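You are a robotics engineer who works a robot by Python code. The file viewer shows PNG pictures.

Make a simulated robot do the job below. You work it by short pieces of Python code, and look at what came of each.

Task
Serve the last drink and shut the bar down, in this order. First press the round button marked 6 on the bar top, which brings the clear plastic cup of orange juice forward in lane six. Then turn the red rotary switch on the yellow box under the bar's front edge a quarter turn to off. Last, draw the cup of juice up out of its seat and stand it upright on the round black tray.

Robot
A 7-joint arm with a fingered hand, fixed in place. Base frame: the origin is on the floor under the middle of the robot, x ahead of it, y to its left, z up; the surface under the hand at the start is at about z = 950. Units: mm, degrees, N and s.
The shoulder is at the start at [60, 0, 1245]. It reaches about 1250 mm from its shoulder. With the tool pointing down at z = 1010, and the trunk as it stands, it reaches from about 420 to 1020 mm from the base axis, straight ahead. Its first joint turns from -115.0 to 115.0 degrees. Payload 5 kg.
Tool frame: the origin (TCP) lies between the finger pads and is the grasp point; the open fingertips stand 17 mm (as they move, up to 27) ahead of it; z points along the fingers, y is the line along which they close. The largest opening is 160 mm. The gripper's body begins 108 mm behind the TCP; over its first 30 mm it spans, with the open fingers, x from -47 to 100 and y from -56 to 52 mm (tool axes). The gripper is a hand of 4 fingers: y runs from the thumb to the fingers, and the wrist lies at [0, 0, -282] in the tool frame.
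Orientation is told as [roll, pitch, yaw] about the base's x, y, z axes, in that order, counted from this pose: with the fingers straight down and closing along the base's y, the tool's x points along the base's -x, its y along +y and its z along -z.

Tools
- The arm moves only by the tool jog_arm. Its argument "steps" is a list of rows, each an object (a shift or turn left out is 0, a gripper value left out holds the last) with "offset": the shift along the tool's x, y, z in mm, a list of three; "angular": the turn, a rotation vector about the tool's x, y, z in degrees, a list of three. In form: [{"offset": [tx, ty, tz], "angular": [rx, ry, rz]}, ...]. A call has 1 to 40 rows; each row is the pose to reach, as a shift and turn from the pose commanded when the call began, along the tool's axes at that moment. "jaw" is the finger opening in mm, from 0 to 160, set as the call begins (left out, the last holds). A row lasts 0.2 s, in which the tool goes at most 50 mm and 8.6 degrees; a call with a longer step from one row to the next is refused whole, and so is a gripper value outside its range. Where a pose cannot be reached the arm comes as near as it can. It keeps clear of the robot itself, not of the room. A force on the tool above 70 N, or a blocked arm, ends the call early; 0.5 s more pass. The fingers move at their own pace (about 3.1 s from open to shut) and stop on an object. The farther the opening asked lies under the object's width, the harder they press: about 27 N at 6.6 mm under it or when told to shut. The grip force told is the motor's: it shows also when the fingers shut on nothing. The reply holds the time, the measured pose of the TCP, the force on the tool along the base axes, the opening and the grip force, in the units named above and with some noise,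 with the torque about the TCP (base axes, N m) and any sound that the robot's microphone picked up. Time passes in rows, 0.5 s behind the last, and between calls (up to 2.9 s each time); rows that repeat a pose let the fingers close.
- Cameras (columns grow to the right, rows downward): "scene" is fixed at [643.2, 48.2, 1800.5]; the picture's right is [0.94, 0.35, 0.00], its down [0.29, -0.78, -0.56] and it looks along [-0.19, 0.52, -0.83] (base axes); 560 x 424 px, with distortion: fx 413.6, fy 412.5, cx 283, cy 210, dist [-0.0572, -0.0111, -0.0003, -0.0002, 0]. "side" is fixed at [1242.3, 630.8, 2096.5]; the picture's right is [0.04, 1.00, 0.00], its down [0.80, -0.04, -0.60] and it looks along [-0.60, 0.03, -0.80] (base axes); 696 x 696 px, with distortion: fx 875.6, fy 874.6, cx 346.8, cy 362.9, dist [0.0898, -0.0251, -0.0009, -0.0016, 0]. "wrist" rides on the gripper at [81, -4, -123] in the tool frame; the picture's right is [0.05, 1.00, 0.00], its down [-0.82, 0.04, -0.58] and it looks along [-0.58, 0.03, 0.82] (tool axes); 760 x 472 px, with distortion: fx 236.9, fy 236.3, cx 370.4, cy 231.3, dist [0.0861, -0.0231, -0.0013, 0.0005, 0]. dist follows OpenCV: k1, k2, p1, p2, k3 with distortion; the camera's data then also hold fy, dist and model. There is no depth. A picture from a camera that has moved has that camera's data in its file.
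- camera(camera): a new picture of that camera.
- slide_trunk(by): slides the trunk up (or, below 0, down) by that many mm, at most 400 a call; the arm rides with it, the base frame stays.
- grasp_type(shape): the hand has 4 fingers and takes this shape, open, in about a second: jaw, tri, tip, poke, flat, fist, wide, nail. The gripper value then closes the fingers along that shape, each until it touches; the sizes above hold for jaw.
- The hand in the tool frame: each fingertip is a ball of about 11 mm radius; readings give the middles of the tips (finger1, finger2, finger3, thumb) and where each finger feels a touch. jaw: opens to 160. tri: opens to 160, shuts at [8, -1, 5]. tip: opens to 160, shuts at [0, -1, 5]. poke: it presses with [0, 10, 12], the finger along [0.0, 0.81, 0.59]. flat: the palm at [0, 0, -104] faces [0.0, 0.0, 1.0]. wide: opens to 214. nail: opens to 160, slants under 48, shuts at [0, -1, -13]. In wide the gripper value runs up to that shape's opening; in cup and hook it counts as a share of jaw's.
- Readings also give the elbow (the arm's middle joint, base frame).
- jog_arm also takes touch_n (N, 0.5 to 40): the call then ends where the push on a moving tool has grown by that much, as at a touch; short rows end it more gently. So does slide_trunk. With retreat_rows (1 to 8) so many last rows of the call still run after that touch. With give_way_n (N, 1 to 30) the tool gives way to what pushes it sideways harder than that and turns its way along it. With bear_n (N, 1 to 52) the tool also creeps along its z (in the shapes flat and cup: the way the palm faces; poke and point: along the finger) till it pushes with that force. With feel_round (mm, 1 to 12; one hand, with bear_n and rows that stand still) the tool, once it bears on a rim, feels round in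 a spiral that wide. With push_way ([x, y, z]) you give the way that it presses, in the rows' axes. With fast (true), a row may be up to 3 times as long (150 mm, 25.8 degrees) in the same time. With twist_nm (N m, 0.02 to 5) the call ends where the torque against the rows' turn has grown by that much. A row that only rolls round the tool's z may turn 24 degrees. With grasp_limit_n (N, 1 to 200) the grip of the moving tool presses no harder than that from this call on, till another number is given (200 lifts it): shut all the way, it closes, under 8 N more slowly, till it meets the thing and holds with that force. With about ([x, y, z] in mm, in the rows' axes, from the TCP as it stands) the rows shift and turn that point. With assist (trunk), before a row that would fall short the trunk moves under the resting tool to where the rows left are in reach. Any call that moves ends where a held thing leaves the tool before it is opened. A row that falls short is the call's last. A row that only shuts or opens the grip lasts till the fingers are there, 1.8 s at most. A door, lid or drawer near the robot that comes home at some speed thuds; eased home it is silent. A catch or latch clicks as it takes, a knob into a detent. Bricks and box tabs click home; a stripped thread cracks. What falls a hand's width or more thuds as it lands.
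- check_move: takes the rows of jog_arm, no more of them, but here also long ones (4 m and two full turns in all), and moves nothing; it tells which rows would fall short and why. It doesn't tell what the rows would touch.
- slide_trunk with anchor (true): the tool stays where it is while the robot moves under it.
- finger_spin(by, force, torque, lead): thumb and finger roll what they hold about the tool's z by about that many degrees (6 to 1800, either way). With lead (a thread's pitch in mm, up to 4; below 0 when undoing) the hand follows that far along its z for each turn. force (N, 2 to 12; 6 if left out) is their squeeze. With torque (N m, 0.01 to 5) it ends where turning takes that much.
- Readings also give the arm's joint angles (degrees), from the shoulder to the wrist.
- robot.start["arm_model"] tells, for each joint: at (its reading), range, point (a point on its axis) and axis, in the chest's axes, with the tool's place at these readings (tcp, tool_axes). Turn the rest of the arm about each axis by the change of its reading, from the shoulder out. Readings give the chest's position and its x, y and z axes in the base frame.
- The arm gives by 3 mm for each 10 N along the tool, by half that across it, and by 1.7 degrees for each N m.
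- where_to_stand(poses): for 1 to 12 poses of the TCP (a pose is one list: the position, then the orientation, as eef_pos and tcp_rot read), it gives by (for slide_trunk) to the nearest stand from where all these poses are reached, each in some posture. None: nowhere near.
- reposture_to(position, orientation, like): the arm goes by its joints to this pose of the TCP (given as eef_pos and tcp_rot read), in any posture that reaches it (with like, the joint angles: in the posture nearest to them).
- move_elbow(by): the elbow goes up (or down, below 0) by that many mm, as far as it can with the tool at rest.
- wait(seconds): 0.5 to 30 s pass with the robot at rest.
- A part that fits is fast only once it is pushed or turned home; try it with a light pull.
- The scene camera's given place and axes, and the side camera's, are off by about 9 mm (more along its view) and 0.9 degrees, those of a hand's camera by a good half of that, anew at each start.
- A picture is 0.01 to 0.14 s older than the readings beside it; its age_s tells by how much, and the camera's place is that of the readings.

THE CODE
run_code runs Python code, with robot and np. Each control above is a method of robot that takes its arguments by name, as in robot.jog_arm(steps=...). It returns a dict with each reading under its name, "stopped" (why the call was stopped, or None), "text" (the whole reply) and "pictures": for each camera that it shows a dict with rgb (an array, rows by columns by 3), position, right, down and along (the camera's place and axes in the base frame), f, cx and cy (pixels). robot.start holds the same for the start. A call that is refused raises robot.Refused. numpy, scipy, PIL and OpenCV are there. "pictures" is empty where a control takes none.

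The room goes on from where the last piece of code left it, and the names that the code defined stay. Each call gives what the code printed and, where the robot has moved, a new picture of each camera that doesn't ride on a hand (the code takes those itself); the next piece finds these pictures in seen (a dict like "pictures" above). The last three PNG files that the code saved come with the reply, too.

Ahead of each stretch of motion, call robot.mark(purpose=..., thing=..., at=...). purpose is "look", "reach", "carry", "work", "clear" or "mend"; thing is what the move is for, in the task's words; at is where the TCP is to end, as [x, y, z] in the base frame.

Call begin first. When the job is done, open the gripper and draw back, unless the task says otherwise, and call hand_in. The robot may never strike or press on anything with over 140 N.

Request:
begin()

```text
The code runs in /workdir/runs/start0.
time: 0.0
eef_pos: [-22.1, 628.5, 1189.1]
tcp_rot: [0.0, -0.1, 0.1]
force: [-0.1, 0.6, -0.6]
moment: [0.01, 0.0, -0.02]
width: 160.1
finger_force: 0.0
shape: jaw
fingertips: [[29.8, 89.2, 7.2], [-0.1, 89.4, 6.9], [-29.6, 90.5, 6.9], [-0.3, -91.3, 3.3]]
joint angles: [-74.0, 24.3, 29.9, 102.0, -14.2, 57.4, 19.5]
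elbow: [104.1, 238.5, 1684.6]
trunk travel left (down, up): [-600.0, 390.0]
chest position: [-0.0, 2.6, 1245.4]
chest axes: [[1.0, 0.0, 0.0], [0.0, 1.0, -0.0003], [0.0, 0.0003, 1.0]]
at 0 s; pictures: scene, side
```

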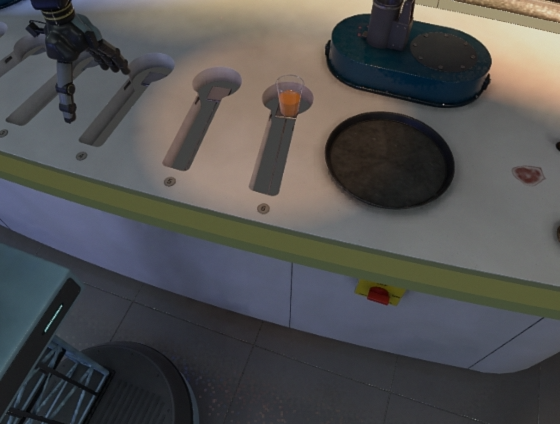

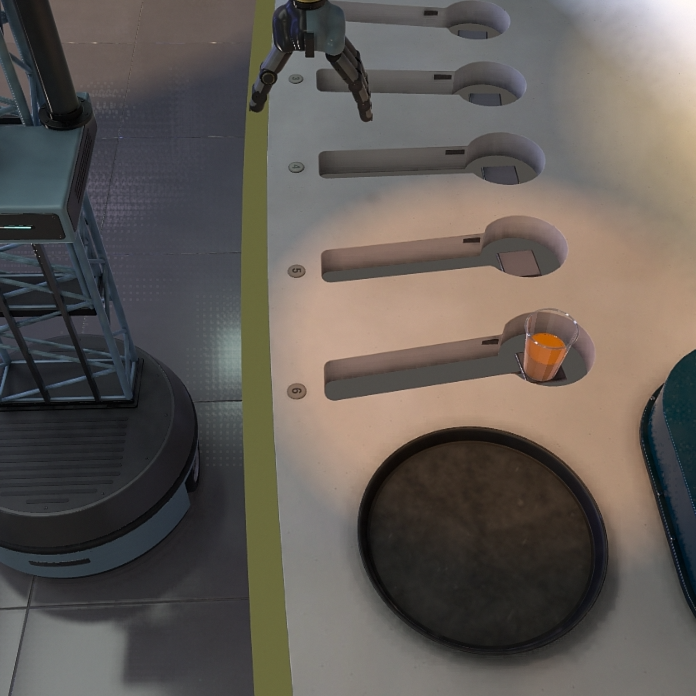

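```python
import numpy as np, cv2
from PIL import Image
print(robot.start.keys())
for k,v in robot.start.items():
    if k not in('pictures','text'): print(k,v)
P=robot.start['pictures']
for k,v in P.items():
    print(k,{a:(b if a!='rgb' else b.shape) for a,b in v.items()})
def crop(pic,x0,y0,x1,y1,s,name,gain=1.0):
    im=pic['rgb'][y0:y1,x0:x1].astype(float)
    if gain!=1: im=255*(im/255)**(1/gain)
    im=cv2.resize(np.clip(im,0,255).astype(np.uint8),None,fx=s,fy=s,interpolation=cv2.INTER_CUBIC)
    Image.fromarray(im).save(name)
crop(P['scene'],220,50,470,330,4,'a.png',1.4)
crop(P['side'],270,280,630,440,3,'b.png',1.3)
w=robot.camera(camera='wrist')
print(w.keys())
W=w['pictures']['wrist']
print({a:(b if a!='rgb' else b.shape) for a,b in W.items()})
crop(W,0,0,760,472,2,'c.png',1.3)
```

```text
dict_keys(['stopped', 'text', 'time', 'eef_pos', 'tcp_rot', 'force', 'moment', 'width', 'finger_force', 'shape', 'fingertips', 'joint angles', 'elbow', 'trunk travel left (down, up)', 'chest position', 'chest axes', 'pictures', 'arm_model'])
stopped None
time 0.0
eef_pos [-22.1, 628.5, 1189.1]
tcp_rot [0.0, -0.1, 0.1]
force [-0.1, 0.6, -0.6]
moment [0.01, 0.0, -0.02]
width 160.1
finger_force 0.0
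shape jaw
fingertips [[29.8, 89.2, 7.2], [-0.1, 89.4, 6.9], [-29.6, 90.5, 6.9], [-0.3, -91.3, 3.3]]
joint angles [-74.0, 24.3, 29.9, 102.0, -14.2, 57.4, 19.5]
elbow [104.1, 238.5, 1684.6]
trunk travel left (down, up) [-600.0, 390.0]
chest position [-0.0, 2.6, 1245.4]
chest axes [[1.0, 0.0, 0.0], [0.0, 1.0, -0.0003], [0.0, 0.0003, 1.0]]
arm_model {'at': [-74.04, 24.31, 29.94, 102.04, -14.2, 57.37, 19.49], 'range': [[-112.0, 112.0], [-18.0, 155.0], [-147.0, 147.0], [2.0, 147.0], [-164.0, 164.0], [-115.0, 115.0], [-172.0, 172.0]], 'point': [[60.0, -0.4, -99.9], [60.0, -0.4, 0.1], [77.0, 58.8, 136.6], [105.2, 235.8, 439.7], [66.2, 377.7, 395.5], [-21.7, 626.6, 226.7], [-21.6, 626.7, 156.7]], 'axis': [[0.0, 0.0003, -1.0], [-0.9615, 0.275, 0.0001], [0.1132, 0.3955, 0.9114], [-0.9582, -0.1991, 0.2054], [-0.2806, 0.7944, -0.5387], [-0.9426, -0.3338, -0.0013], [0.0011, 0.001, -1.0]], 'slides': [False, False, False, False, False, False, False], 'tcp': [-21.4, 626.9, -55.0], 'tool_axes': [[-1.0, -0.0002, -0.0011], [-0.0002, 1.0, 0.001], [0.0011, 0.001, -1.0]]}
scene {'position': array([ 643.2,   48.2, 1800.5]), 'right': array([0.9377, 0.3475, 0.    ]), 'down': array([ 0.2885, -0.7784, -0.5576]), 'along': array([-0.1938,  0.5228, -0.8301]), 'f': 413.6, 'cx': 283.0, 'cy': 210.0, 'fy': 412.5, 'dist': array([-0.0572, -0.0111, -0.0003, -0.0002,  0.    ]), 'model': 'radial', 'age_s': 0.037, 'rgb': (424, 560, 3)}
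wrist {'position': array([-102.4,  624.5, 1312.4]), 'right': array([-5.210e-02,  9.987e-01, -9.000e-04]), 'down': array([0.8147, 0.0431, 0.5783]), 'along': array([ 0.5775,  0.0294, -0.8158]), 'f': 236.9, 'cx': 370.4, 'cy': 231.3, 'fy': 236.3, 'dist': array([ 0.0861, -0.0231, -0.0013,  0.0005,  0.    ]), 'model': 'radial', 'age_s': 0.04, 'rgb': (472, 760, 3)}
side {'position': array([1242.3,  630.8, 2096.5]), 'right': array([0.0443, 0.999 , 0.    ]), 'down': array([ 0.7966, -0.0354, -0.6034]), 'along': array([-0.6028,  0.0268, -0.7974]), 'f': 875.6, 'cx': 346.8, 'cy': 362.9, 'fy': 874.6, 'dist': array([ 0.0898, -0.0251, -0.0009, -0.0016,  0.    ]), 'model': 'radial', 'age_s': 0.027, 'rgb': (696, 696, 3)}
dict_keys(['stopped', 'text', 'taken', 'pictures'])
{'position': array([-102.4,  624.5, 1312.4]), 'right': array([-5.210e-02,  9.987e-01, -9.000e-04]), 'down': array([0.8147, 0.0431, 0.5783]), 'along': array([ 0.5775,  0.0294, -0.8158]), 'f': 236.9, 'cx': 370.4, 'cy': 231.3, 'fy': 236.3, 'dist': array([ 0.0861, -0.0231, -0.0013,  0.0005,  0.    ]), 'model': 'radial', 'age_s': 0.04, 'rgb': (472, 760, 3)}
at 0 s; pictures: a.png, b.png, c.png
```

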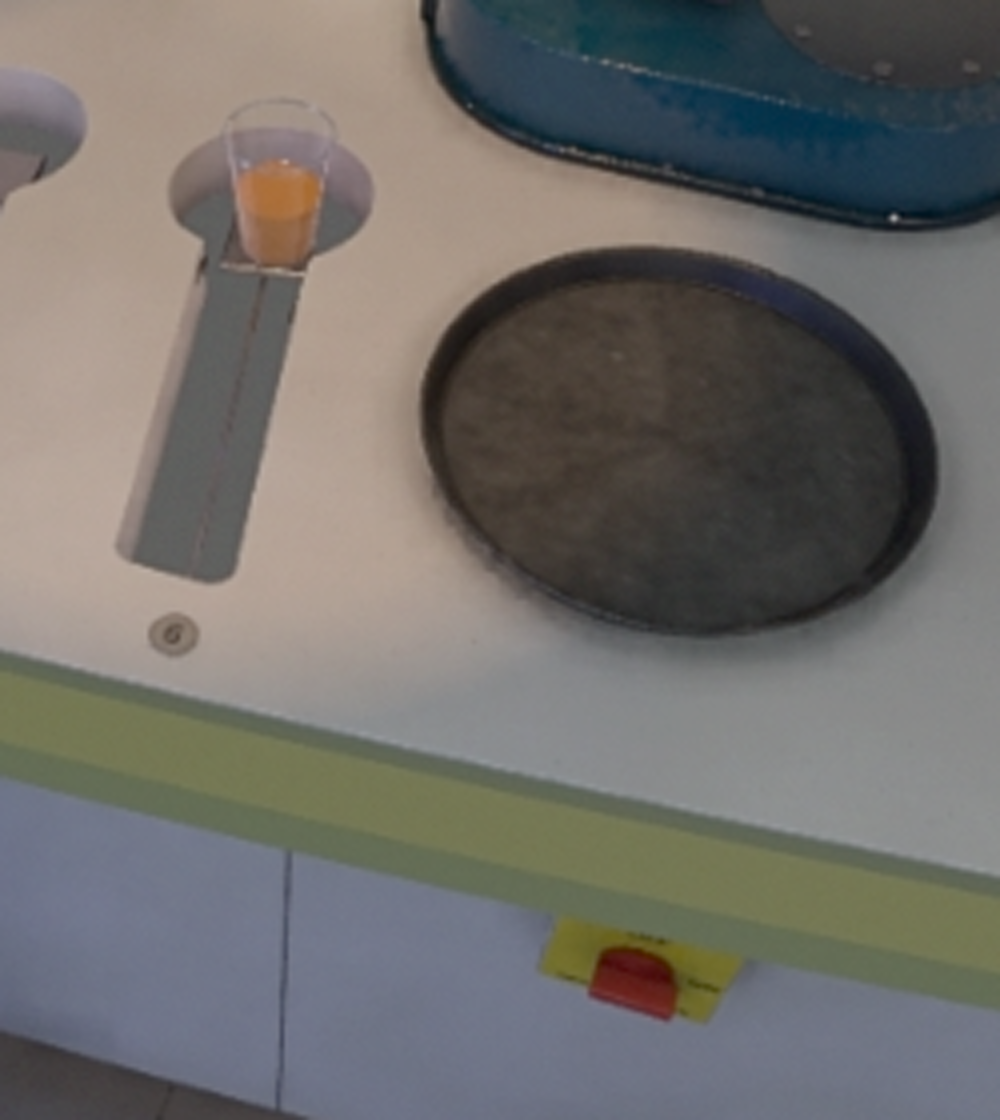

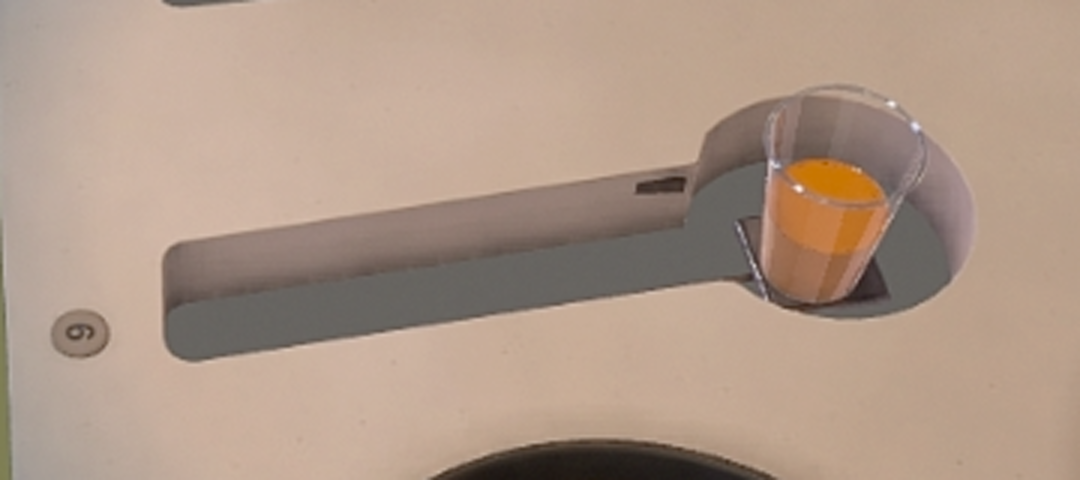

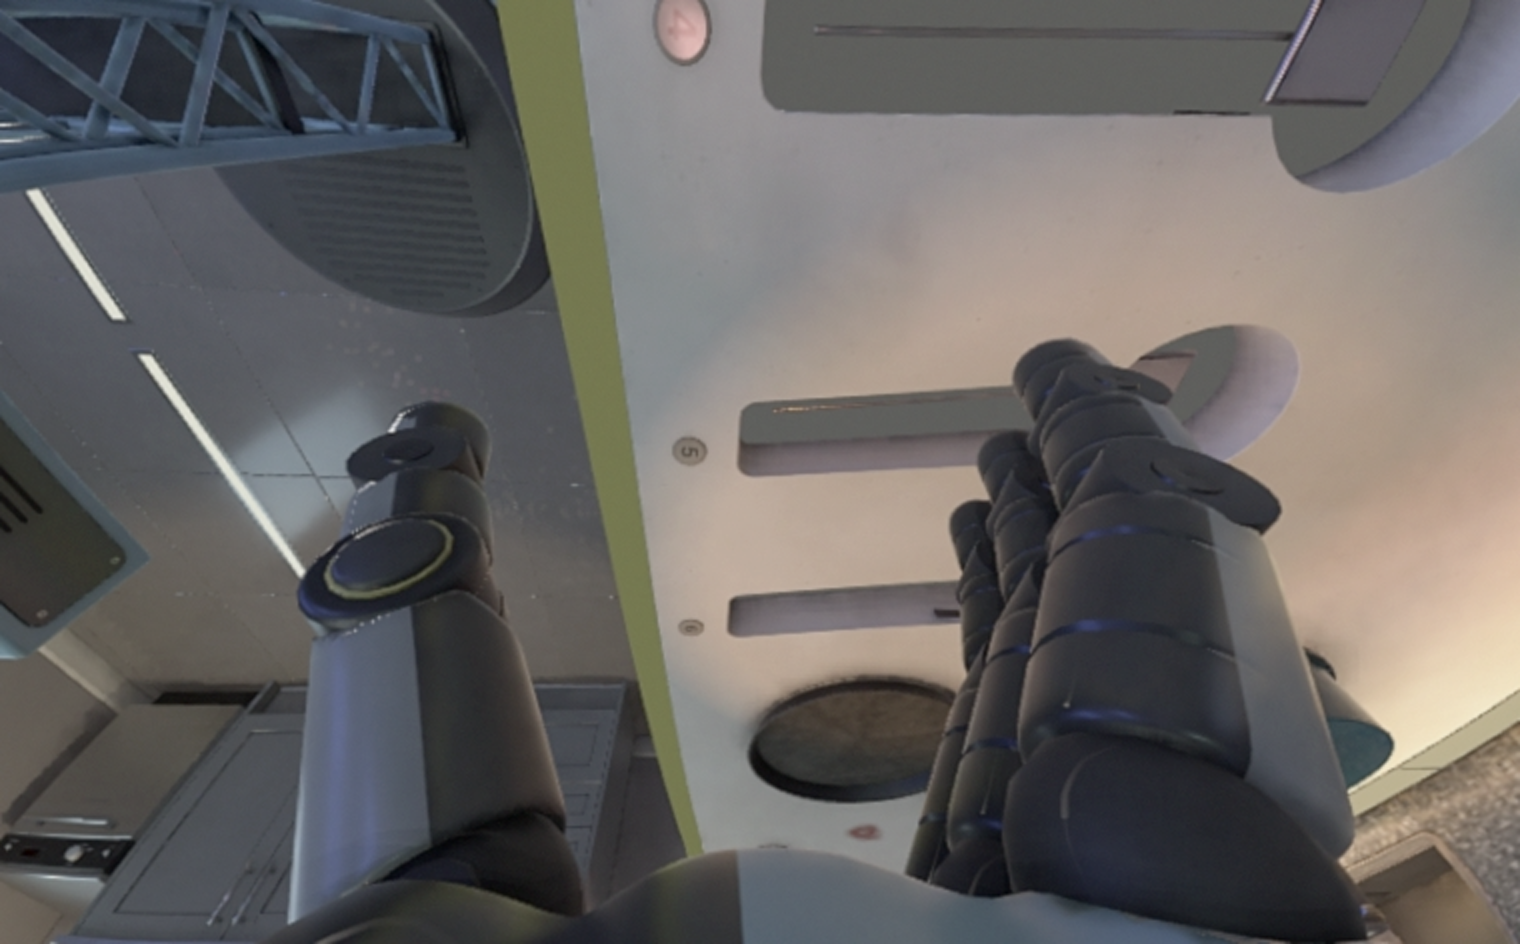

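```python
from scipy.spatial.transform import Rotation as Rot
def ray(pic,u,v):
    K=np.array([[pic['f'],0,pic['cx']],[0,pic['fy'],pic['cy']],[0,0,1.]])
    p=cv2.undistortPointsIter(np.array([[[u,v]]],float),K,np.array(pic['dist']),None,None,(3,100,1e-9))[0,0]
    d=p[0]*np.array(pic['right'])+p[1]*np.array(pic['down'])+np.array(pic['along'])
    return np.array(pic['position'],float),d/np.linalg.norm(d)
def proj(pic,X):
    K=np.array([[pic['f'],0,pic['cx']],[0,pic['fy'],pic['cy']],[0,0,1.]])
    R=np.array([pic['right'],pic['down'],pic['along']])
    Xc=(np.atleast_2d(X)-pic['position'])@R.T
    return cv2.projectPoints(Xc.astype(float),np.zeros(3),np.zeros(3),K,np.array(pic['dist']))[0][:,0]
def onz(pic,u,v,z):
    o,d=ray(pic,u,v); return o+d*(z-o[2])/d[2]
def tri(*obs):
    A=np.zeros((3,3));b=np.zeros(3);rs=[]
    for pic,u,v in obs:
        o,d=ray(pic,u,v);M=np.eye(3)-np.outer(d,d);A+=M;b+=M@o;rs.append((o,M))
    X=np.linalg.solve(A,b)
    return X.round(1),[round(float(np.linalg.norm(M@(X-o))),1) for o,M in rs]
S,D,W0=P['scene'],P['side'],W
def grid(pic,x0,y0,x1,y1,s,name,gain=1.0,step=10,pts=None):
    im=pic['rgb'][y0:y1,x0:x1].astype(float)
    if gain!=1: im=255*(im/255)**(1/gain)
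    im=cv2.resize(np.clip(im,0,255).astype(np.uint8),None,fx=s,fy=s,interpolation=cv2.INTER_CUBIC)
    im=np.ascontiguousarray(im)
    for x in range((x0//step+1)*step,x1,step):
        X=int((x-x0+.5)*s); cv2.line(im,(X,0),(X,8),(0,255,255),1); cv2.putText(im,str(x),(X-12,20),0,.35,(0,255,255),1)
    for y in range((y0//step+1)*step,y1,step):
        Y=int((y-y0+.5)*s); cv2.line(im,(0,Y),(8,Y),(0,255,255),1); cv2.putText(im,str(y),(10,Y+4),0,.35,(0,255,255),1)
    if pts is not None:
        for u,v in pts: cv2.circle(im,(int((u-x0+.5)*s),int((v-y0+.5)*s)),2,(0,255,0),-1)
    Image.fromarray(im).save(name)
# pixel conv: u = x0 + X/s -0.5
b6s=(220+173.5/4-.5,50+634.5/4-.5); b6d=(270+80.5/3-.5,280+333.5/3-.5); b6w=(690.5/2-.5,627.5/2-.5)
print(b6s,b6d,b6w)
print('b6',tri((S,*b6s),(D,*b6d)),tri((S,*b6s),(D,*b6d),(W0,*b6w)),tri((D,*b6d),(W0,*b6w)),tri((S,*b6s),(W0,*b6w)))
for z in (950,):
    print(onz(S,*b6s,z),onz(D,*b6d,z),onz(W0,*b6w,z))
    print('b5',onz(S,169.5,181.5,z),onz(D,296,270.5,z),onz(W0,689/2-.5,450.5/2-.5,z))
    print('b4',onz(S,81,156,z),onz(D,296,167,z),onz(W0,682/2-.5,28/2-.5,z))
print('b5',tri((S,169.5,181.5),(D,296,270.5),(W0,689/2-.5,450.5/2-.5)))
print('b4',tri((S,81,156),(D,296,167),(W0,682/2-.5,28/2-.5)))
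grid(S,345,265,420,315,14,'a.png',1.5,5)
grid(S,0,110,300,230,4,'b.png',1.5)
grid(D,240,50,400,420,3,'c.png',1.3)
```

```text
(262.875, 208.125) (296.3333333333333, 390.6666666666667) (344.75, 313.25)
b6 (array([392.2, 588.3, 912.6]), [8.3, 8.3]) (array([406.5, 583.5, 939.4]), [14.7, 11.4, 8.3]) (array([420. , 586. , 938.9]), [0.4, 0.4]) (array([397.6, 581. , 949.5]), [8.2, 8.2])
[395.7854552  571.74539543 950.        ] [427.83375138 586.05772359 950.        ] [404.51860907 587.53054423 950.        ]
b5 [135.63890298 565.12941266 950.        ] [165.16235198 588.13411997 950.        ] [141.93971197 588.34610176 950.        ]
b4 [-141.27645514  558.80201388  950.        ] [-111.41612186  591.22413693  950.        ] [-137.31443261  589.35338998  950.        ]
b5 (array([141.3, 582.4, 936.5]), [16.3, 9.6, 9.5])
b4 (array([-149.5,  583. ,  923.3]), [17.0, 8.4, 10.3])
at 0 s; pictures: a.png, b.png, c.png
```

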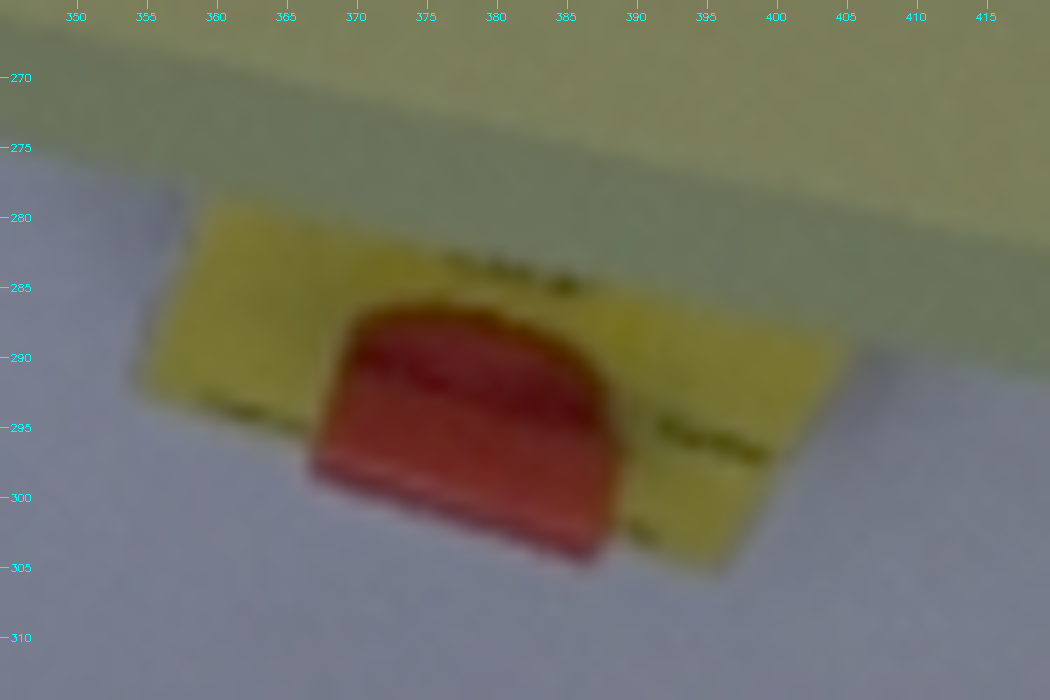

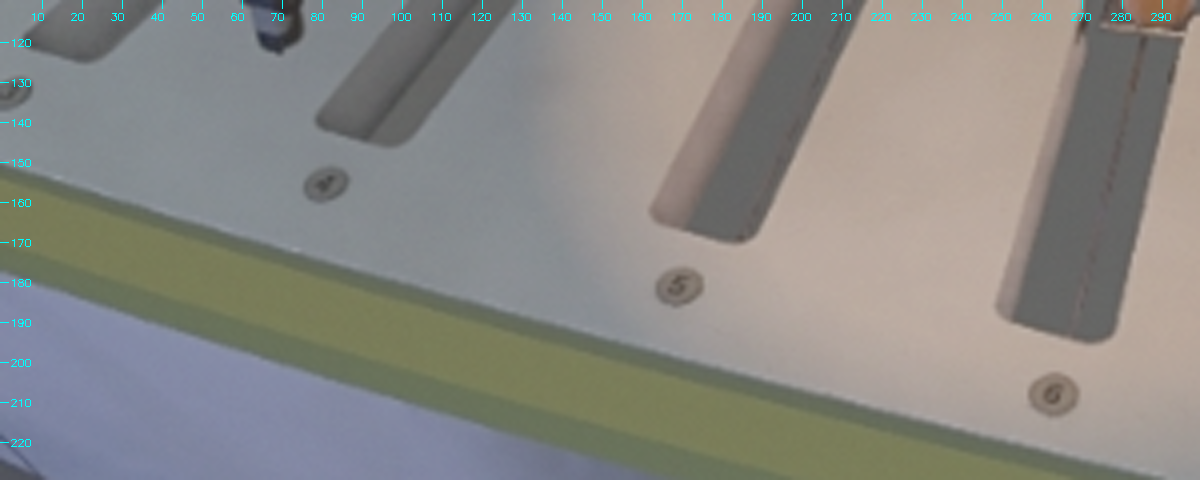

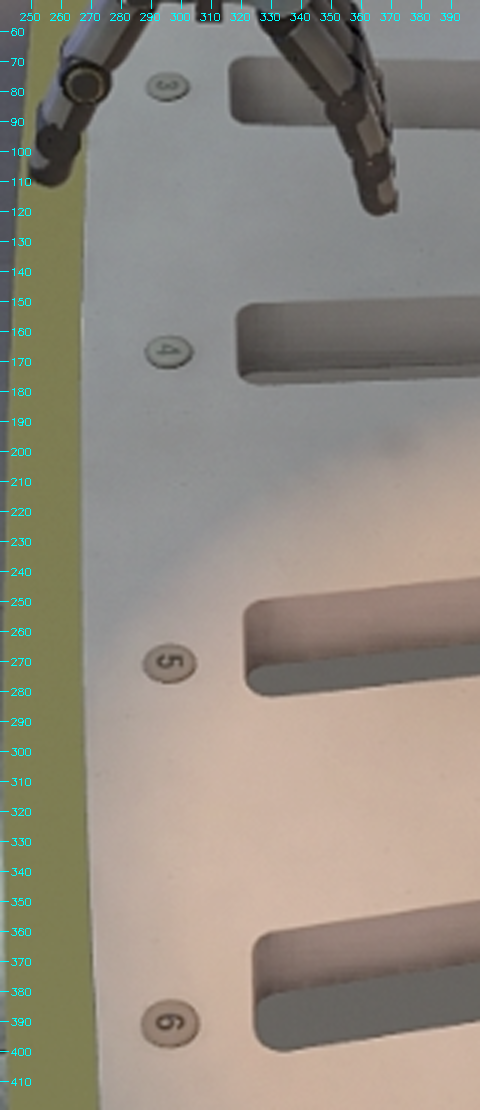

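```python
grid(S,0,0,160,140,7,'a.png',1.6)
grid(D,230,0,400,140,7,'b.png',1.6)
grid(S,150,40,560,230,3,'c.png',1.4)
```

```text
at 0 s; pictures: a.png, b.png, c.png
```

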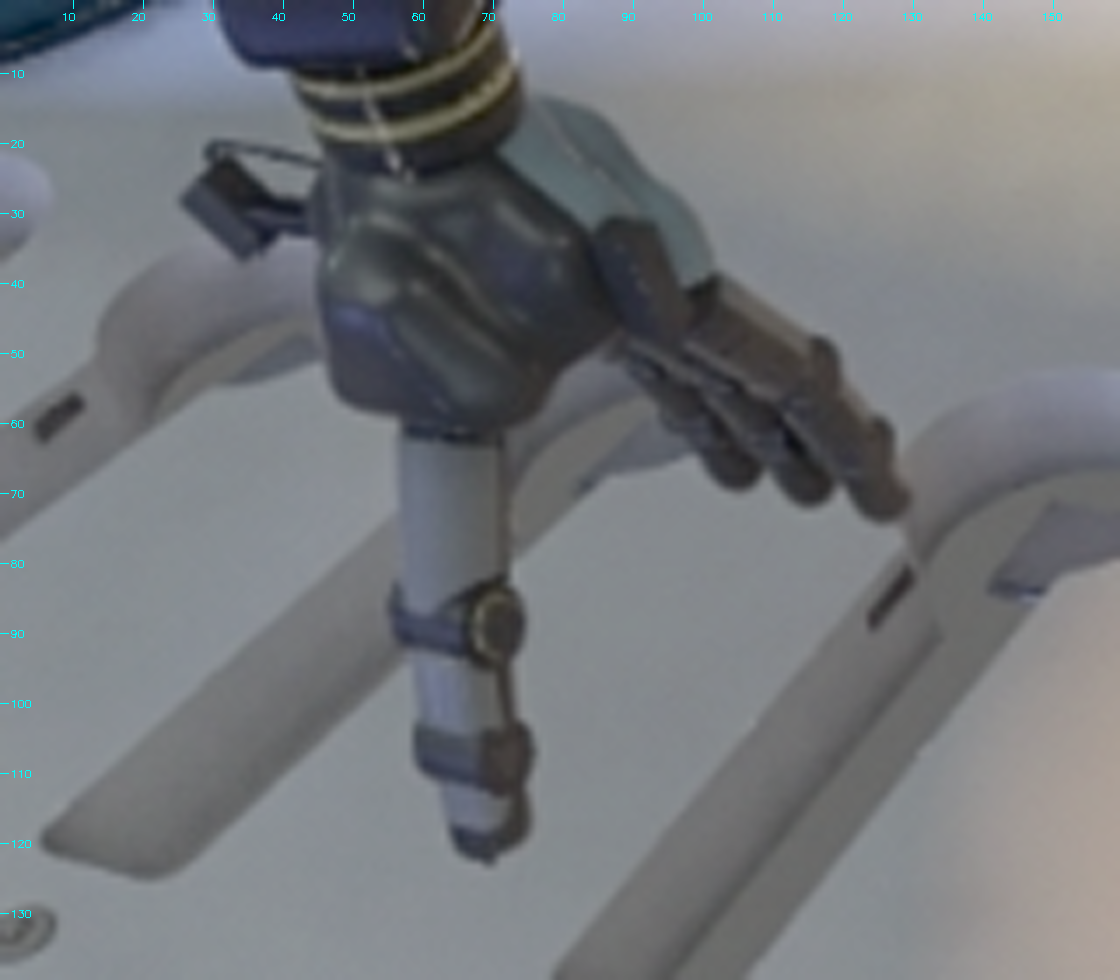

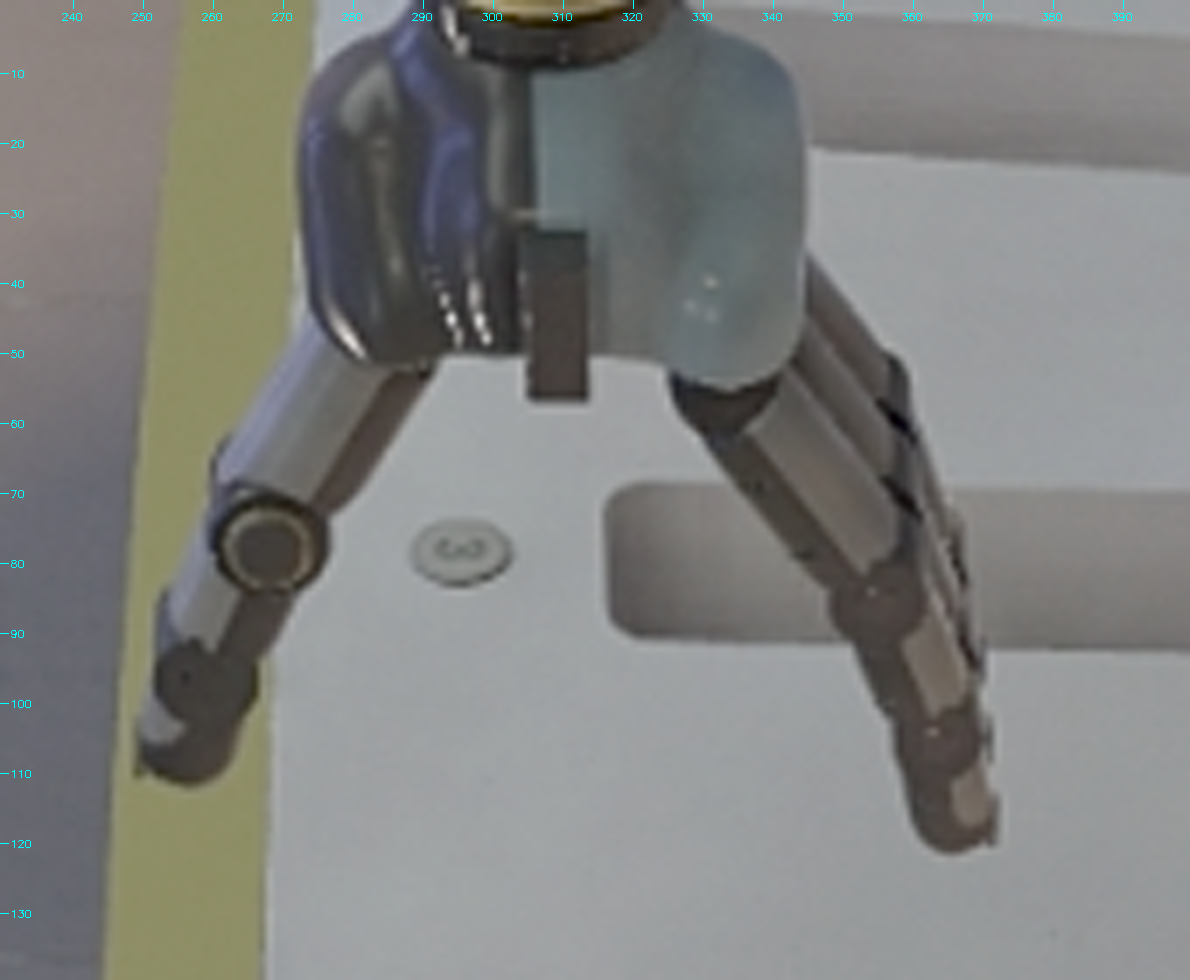

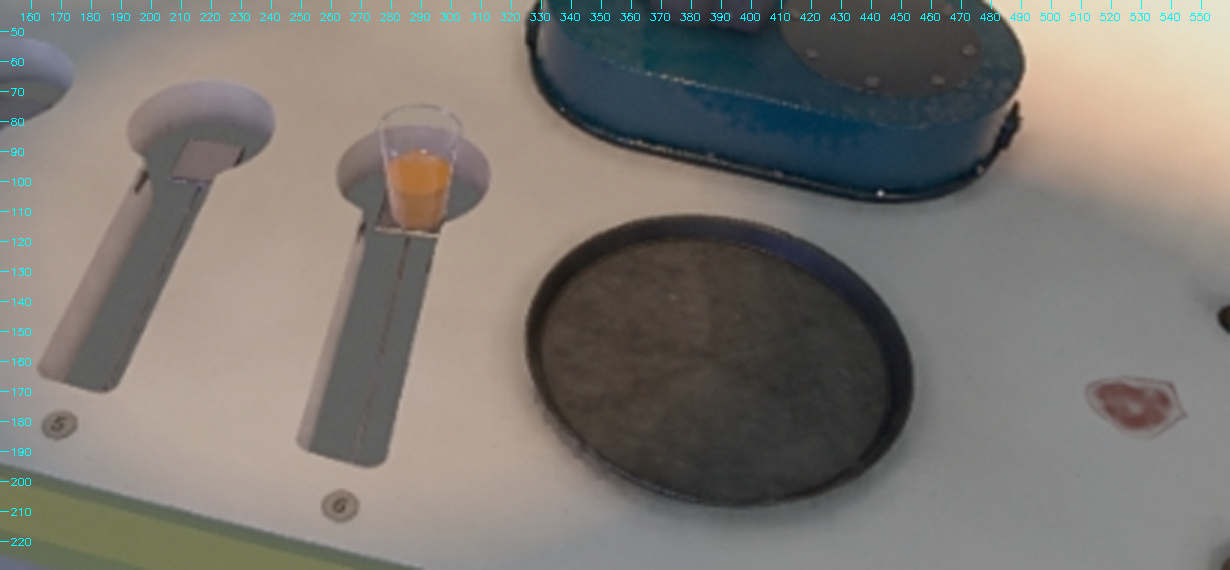

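```python
grid(S,245,60,335,140,11,'a.png',1.3,5)
grid(D,480,295,610,400,8,'b.png',1.2,5)
grid(W0,300,0,660,440,3,'c.png',1.2)
```

```text
at 0 s; pictures: a.png, b.png, c.png
```

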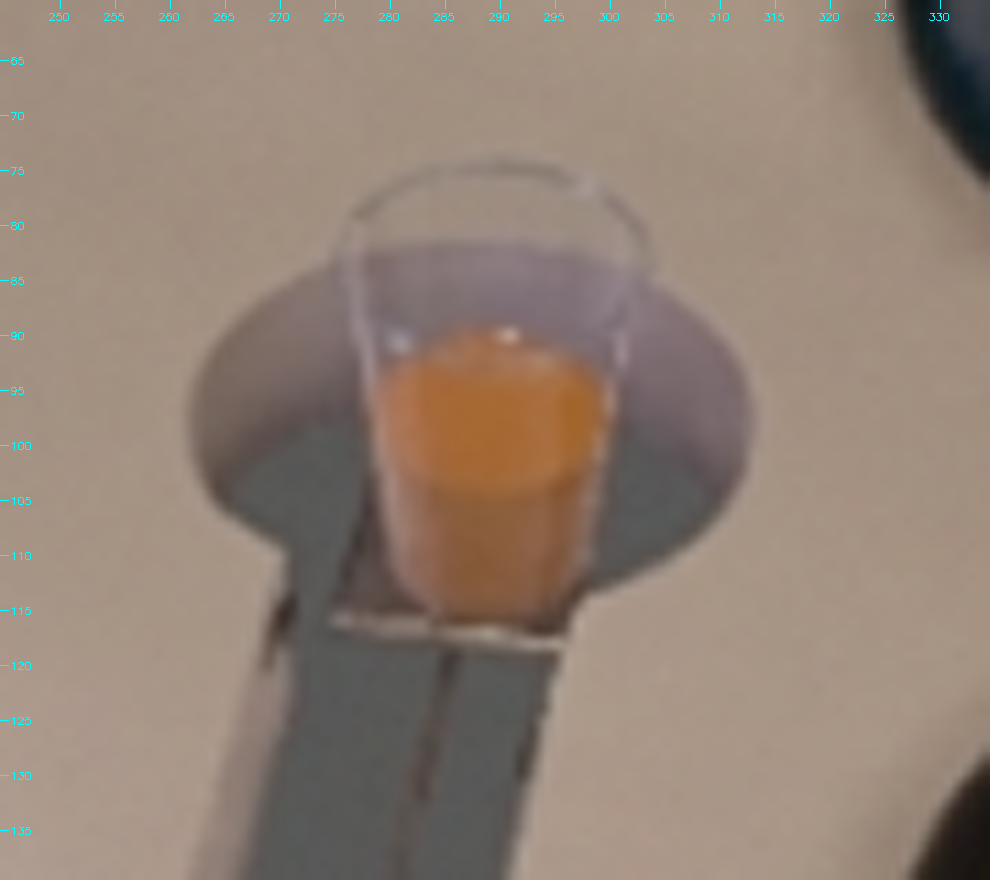

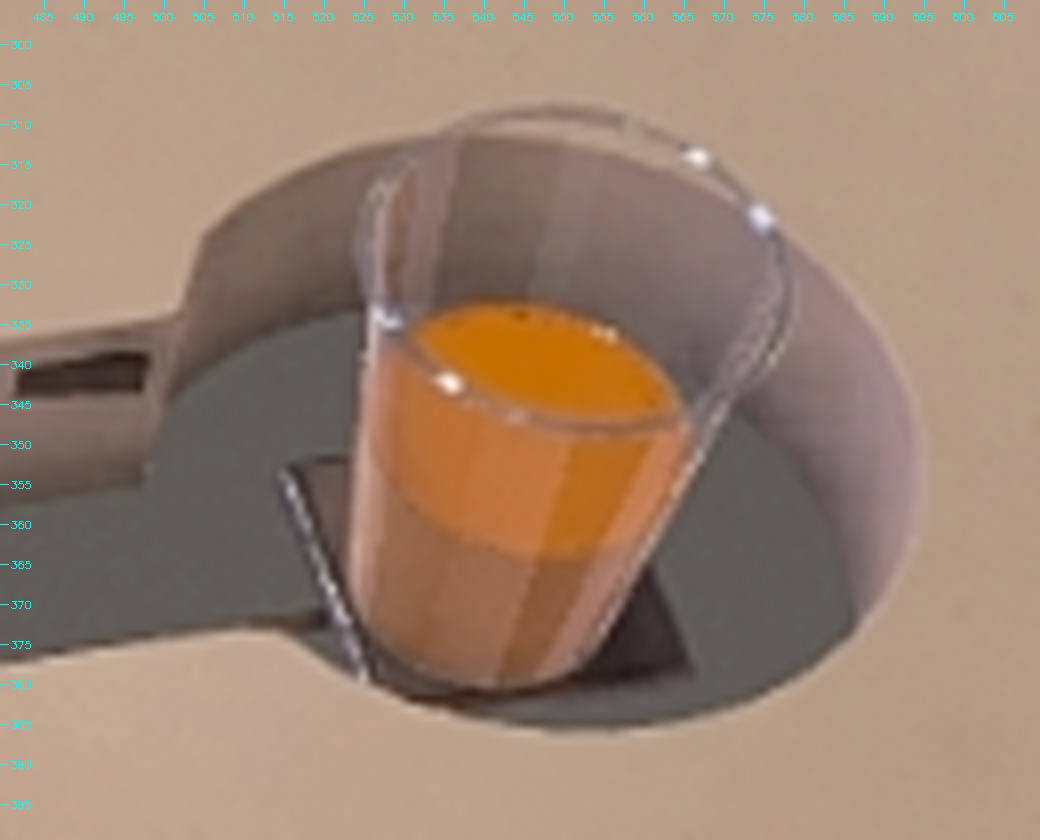

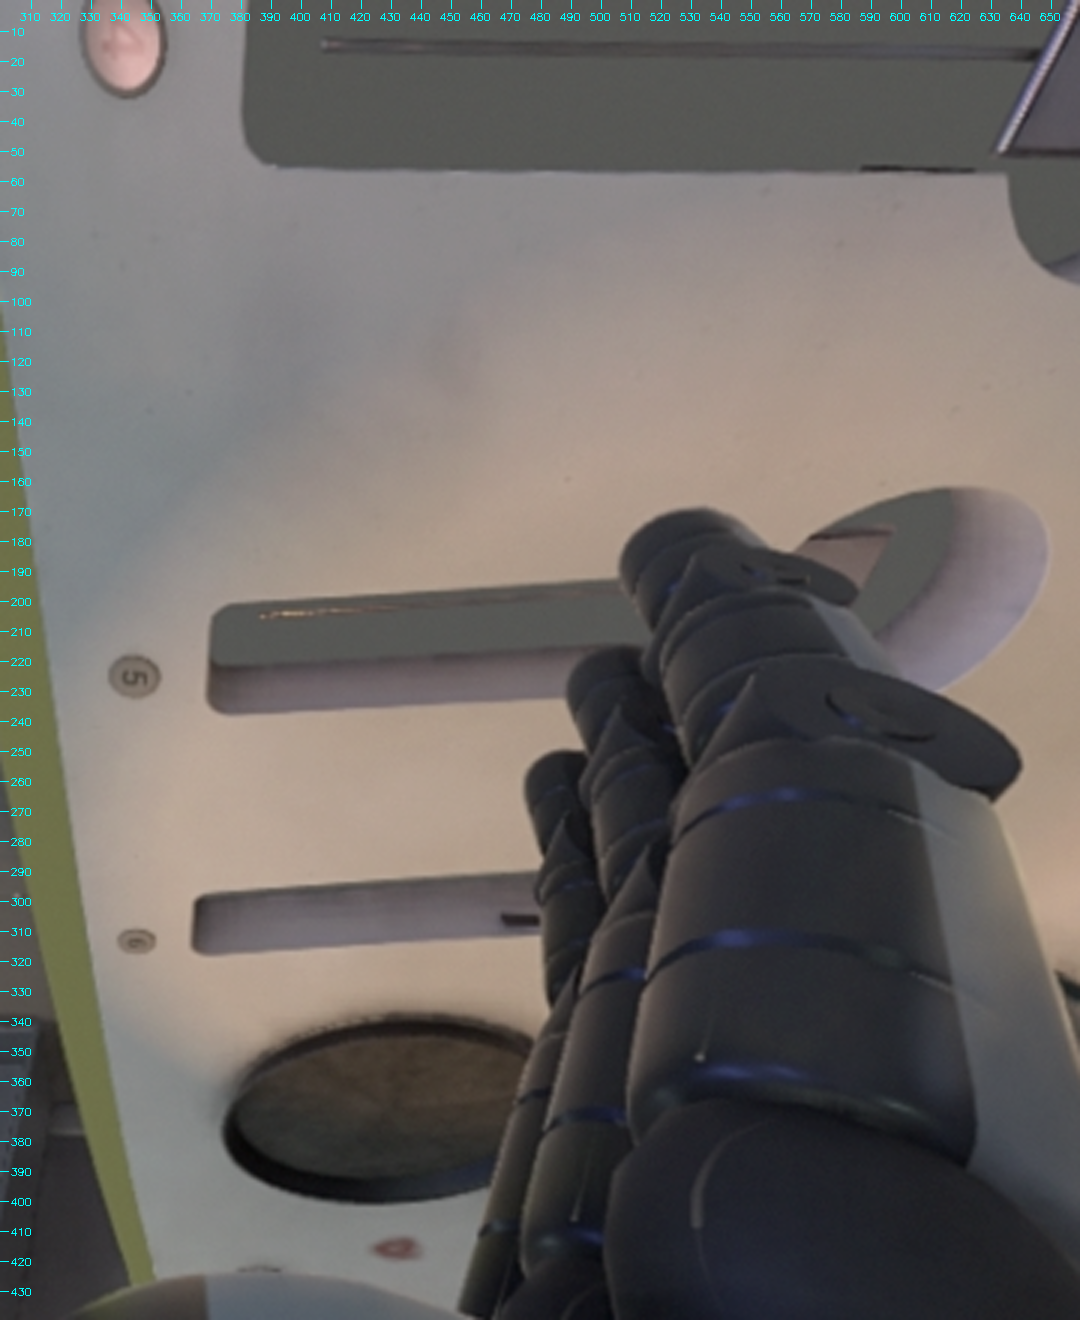

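```python
from scipy.optimize import least_squares
R0=np.diag([-1.,1,-1])
def toolR(rpy): return Rot.from_euler('xyz',rpy,degrees=True).as_matrix()@R0
def rpyof(R): return Rot.from_matrix(R@R0.T).as_euler('xyz',degrees=True)
def tips(r): return np.array(r['eef_pos'])+np.array(r['fingertips'])@toolR(r['tcp_rot']).T
def corr(pic,p):
    q=dict(pic); R=np.array([pic['right'],pic['down'],pic['along']])
    U,_,Vt=np.linalg.svd(R); R=U@Vt
    q['position']=np.array(pic['position'])+p[:3]@R
    R2=Rot.from_rotvec(np.radians(p[3:])).as_matrix()@R
    q['right'],q['down'],q['along']=R2
    return q
T0=tips(robot.start)
views={'S':(S,0),'D':(D,1),'W0':(W0,2)}
known=[('S',T0[3],(70.2,116.8),1),('D',T0[3],(256.3,105.3),1),('S',T0[2],(124.8,69.3),1),('D',T0[2],(365.7,115.3),1),('S',T0[1],(114.5,67.3),1),('S',T0[0],(104.5,65.3),1),
 ('W0',T0[0],(528,189),3),('W0',T0[1],(503.5,230),3),('W0',T0[2],(487,262),3)]
for v,X,uv,s in known: print(v,proj(views[v][0],X).round(1),uv)
pts={'b3':[('S',1.5,132),('D',295.2,78.2)],
'b4':[('S',81,155.5),('D',295.8,166.9),('W0',340.7,13.5)],
'b5':[('S',169.4,181.1),('D',296.1,270.7),('W0',344.3,224.9)],
'b6':[('S',262.9,208.0),('D',296.3,390.6),('W0',345,313.2)],
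'rim':[('S',289.4,83),('D',551.2,328.3)],
'juice':[('S',289,96.7),('D',546,348.5)],
'pit6':[('S',287.4,97.7),('D',547.5,348.3)],
'sled6':[('S',274.8,115.8),('D',515.3,353)],
'sens6':[('S',269.8,117),('D',489.5,341.2)],
'stain':[('S',528,174),('W0',432,415.5)]}
flat={'b3','b4','b5','b6'}
def BA(zprior=(951,4),verbose=True):
    names=list(pts)
    X0=np.array([tri(*[(views[v][0],a,b) for v,a,b in pts[n]])[0] for n in names])
    def res(x):
        c=x[:18].reshape(3,6); X=x[19:].reshape(-1,3); zt=x[18]
        V={k:corr(p,c[i]) for k,(p,i) in views.items()}
        r=[c[0]/[5,5,8,.55,.55,.55],c[1]/[5,5,8,.55,.55,.55],c[2]/[3,3,4,.33,.33,.33],[(zt-zprior[0])/zprior[1]]]
        for v,Y,uv,s in known: r.append((proj(V[v],Y)[0]-uv)/s)
        for n,Y in zip(names,X):
            for v,a,b in pts[n]: r.append((proj(V[v],Y)[0]-(a,b))/(0.5 if n in flat else 0.9))
            if n in flat or n in('pit6','stain'): r.append([(Y[2]-zt)/(0.5 if n in flat else 2)])
        return np.concatenate(r)
    s=least_squares(res,np.r_[np.zeros(18),950,X0.ravel()])
    c=s.x[:18].reshape(3,6); X=dict(zip(names,s.x[19:].reshape(-1,3)))
    cov=np.sqrt(np.diag(np.linalg.inv(s.jac.T@s.jac)))
    if verbose:
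        print('cost',s.cost,'zt',s.x[18],cov[18]);print(c.round(2))
        for i,n in enumerate(names): print(n,X[n].round(1),cov[19+3*i:22+3*i].round(1))
    return c,X
C,X=BA()
Sc,Dc,Wc=corr(S,C[0]),corr(D,C[1]),corr(W0,C[2])
```

```text
S [[ 77.4 106.1]] (70.2, 116.8)
D [[257.7  92.9]] (256.3, 105.3)
S [[133.2  61.5]] (124.8, 69.3)
D [[366.7 102.8]] (365.7, 115.3)
S [[122.8  59.4]] (114.5, 67.3)
S [[112.5  57.2]] (104.5, 65.3)
W0 [[531.2 177.2]] (528, 189)
W0 [[510.1 222. ]] (503.5, 230)
W0 [[495.3 256.8]] (487, 262)
cost 17.843927620540942 zt 950.9365413253977 1.6739595419136764
[[ 2.91 -4.21 -5.16 -0.4  -0.66 -1.11]
 [ 1.46 -7.    5.58 -0.52 -0.08  0.34]
 [ 0.6  -5.86 -4.47  0.48 -0.28 -0.18]]
b3 [-434.8  594.   951. ] [3.1 1.8 1.7]
b4 [-141.7  592.3  951.1] [1.7 1.2 1.7]
b5 [138.9 591.4 950.9] [1.5 1.4 1.7]
b6 [404.5 590.4 950.9] [2.  2.  1.7]
rim [ 335.6 1005.  1007. ] [3.9 3.3 4.6]
juice [ 334.3 1007.   952.8] [4.  3.5 5. ]
pit6 [ 330.7 1009.9  949.5] [3.1 3.1 2.5]
sled6 [299.  970.  897.1] [4.1 3.4 5.3]
sens6 [302.4 919.3 936.7] [3.9 3.1 4.9]
stain [1047.3  932.   949.8] [5.9 5.5 2.6]
at 0 s; pictures: none, as the robot has not moved
```

```python
zt=951
def fitcircle(obs,x0):
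    def res(x):
        r=[]
        for pic,uvs in obs:
            for u,v in uvs:
                p=onz(pic,u,v,x[2]); r.append(np.hypot(*(p[:2]-x[:2]))-x[3])
        return r
    s=least_squares(res,x0); return s.x.round(1),np.abs(s.fun).max().round(1)
tray=fitcircle([(Sc,[(325,152),(382,110.5),(454,167),(396,208),(345,120),(432,127),(345,190),(440,194)]),(Dc,[(358,527),(470,426.5),(608,555),(495,655.5)]),(Wc,[(374.3,377),(435,338.5),(425,400)])],[690,800,975,170])
print('tray',tray)
cup=fitcircle([(Sc,[(275,83),(289.5,74.3),(304,84)]),(Dc,[(523.7,324),(549,307.7),(578.7,331),(553,349),(566.6,313.6),(535.7,342.7)])],[335,1005,1007,40])
print('cuprim',cup)
print('pit',fitcircle([(Sc,[(261.7,97),(288,81.5),(313,98)]),(Dc,[(539,311.3),(594.5,354),(553,385.7),(505,324)])],[331,1010,951,70]))
print('lane front corners',[onz(Dc,u,v,zt).round() for u,v in [(324,362),(325,398),(324,380),(500,334),(513,372.5)]],[onz(Sc,u,v,zt).round() for u,v in [(248.5,188),(277,195),(263,192.5)]])
# front edge from side camera
im=D['rgb'].astype(int)
for v in range(20,696,75):
    row=im[v,225:320]; g=(row[:,1]-row[:,2])>25
    idx=np.where(g)[0]+225
    print(v,idx.min(),idx.max(),onz(Dc,idx.min()-.5,v,zt).round(),onz(Dc,idx.max()+.5,v,zt).round())
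grid(S,280,190,560,400,4,'a.png',1.7)
for y in (480,500,520,540,560,580,600,620):
    def ony(pic,u,v,y):
        o,d=ray(pic,u,v); return (o+d*(y-o[1])/d[1]).round()
    print(y,'plate bl',ony(Sc,354,293,y),'br',ony(Sc,396,305.7,y),'handle ends',ony(Sc,366.5,298,y),ony(Sc,387,304,y))
```

```text
tray (array([669.1, 855.8, 965.6, 177.6]), np.float64(15.8))
cuprim (array([ 335.2, 1004.9, 1006.8,   43.2]), np.float64(1.2))
pit (array([ 327.5, 1008. ,  946.7,   79.9]), np.float64(0.7))
lane front corners [array([348., 636., 951.]), array([421., 636., 951.]), array([385., 635., 951.]), array([299., 936., 951.]), array([381., 945., 951.])] [array([347., 638., 951.]), array([424., 640., 951.]), array([387., 636., 951.])]
20 254 271 [-660.  499.  951.] [-659.  541.  951.]
95 248 250 [-378.  492.  951.] [-378.  498.  951.]
170 244 265 [-137.  490.  951.] [-136.  533.  951.]
245 242 266 [ 71. 492. 951.] [ 72. 538. 951.]
320 242 267 [252. 498. 951.] [253. 542. 951.]
395 242 271 [410. 503. 951.] [412. 551. 951.]
470 245 275 [549. 512. 951.] [551. 558. 951.]
545 247 279 [672. 519. 951.] [674. 565. 951.]
620 251 285 [781. 528. 951.] [783. 574. 951.]
695 255 291 [878. 536. 951.] [880. 583. 951.]
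480 plate bl [678. 480. 868.] br [781. 480. 869.] handle ends [710. 480. 861.] [761. 480. 863.]
500 plate bl [680. 500. 824.] br [787. 500. 825.] handle ends [713. 500. 817.] [766. 500. 819.]
520 plate bl [681. 520. 780.] br [794. 520. 781.] handle ends [716. 520. 773.] [771. 520. 775.]
540 plate bl [683. 540. 737.] br [800. 540. 738.] handle ends [719. 540. 729.] [777. 540. 731.]
560 plate bl [684. 560. 693.] br [806. 560. 694.] handle ends [722. 560. 685.] [782. 560. 687.]
580 plate bl [686. 580. 649.] br [813. 580. 651.] handle ends [725. 580. 641.] [787. 580. 643.]
600 plate bl [687. 600. 606.] br [819. 600. 607.] handle ends [728. 600. 597.] [793. 600. 599.]
620 plate bl [689. 620. 562.] br [825. 620. 563.] handle ends [731. 620. 553.] [798. 620. 556.]
at 0 s; pictures: a.png
```

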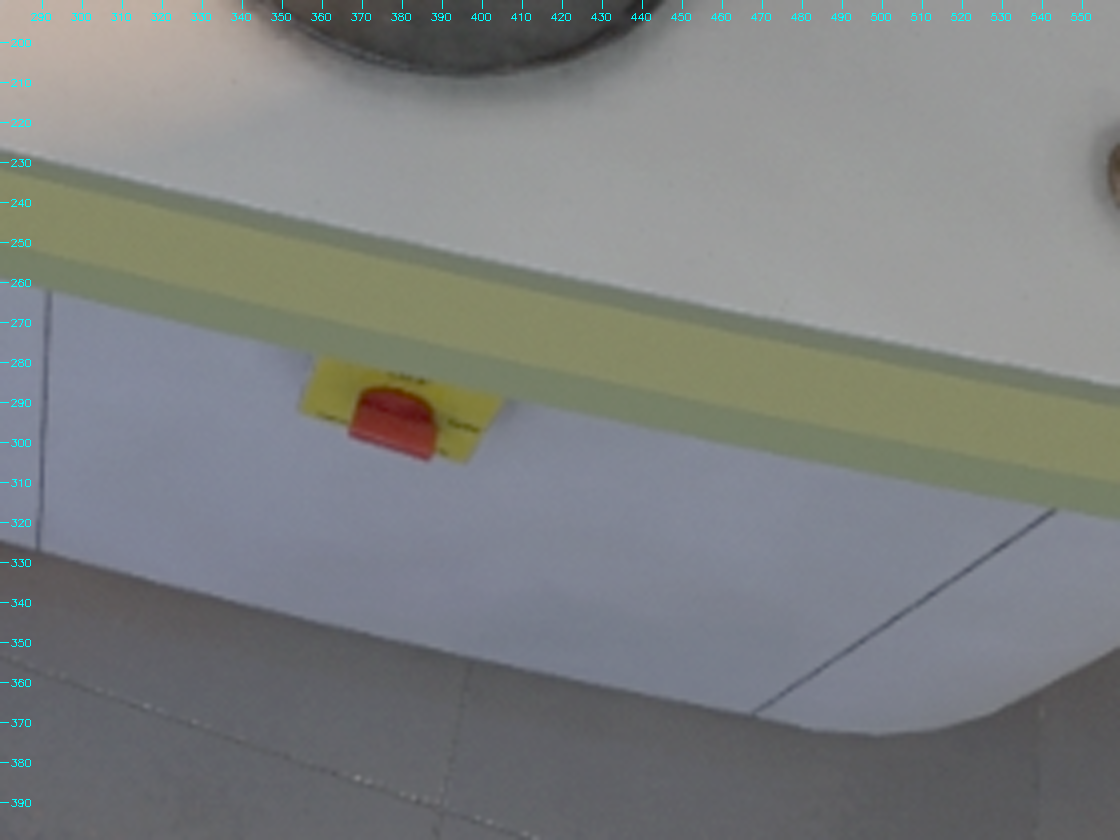

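```python
robot.mark(purpose='reach',thing='round button marked 6',at=[404,590,1000])
r=robot.grasp_type(shape='poke')
print(r['text'])
W1=robot.camera(camera='wrist')['pictures']['wrist']
grid(W1,0,0,760,472,2,'a.png',1.3,20)
d=robot.camera(camera='side')['pictures']['side']
grid(d,230,0,400,140,6,'b.png',1.6)
s=robot.camera(camera='scene')['pictures']['scene']
grid(s,0,0,160,140,6,'c.png',1.6)
```

```text
time: 1.6
eef_pos: [-22.1, 628.5, 1189.2]
tcp_rot: [0.0, -0.1, 0.1]
force: [-0.2, -0.6, 0.5]
moment: [-0.04, 0.02, 0.01]
width: 0.0
finger_force: 0.1
shape: poke
fingertips: [[30.2, 11.7, -37.5], [0.0, 12.1, -36.6], [-29.9, 12.1, -37.7], [0.3, 5.1, 4.3]]
joint angles: [-74.0, 24.3, 29.9, 102.0, -14.2, 57.4, 19.5]
elbow: [104.1, 238.5, 1684.6]
trunk travel left (down, up): [-600.0, 390.0]
chest position: [-0.0, 2.6, 1245.4]
chest axes: [[1.0, 0.0, 0.0], [0.0, 1.0, -0.0003], [0.0, 0.0003, 1.0]]
at 2 s; pictures: scene, side, a.png, b.png, c.png
```

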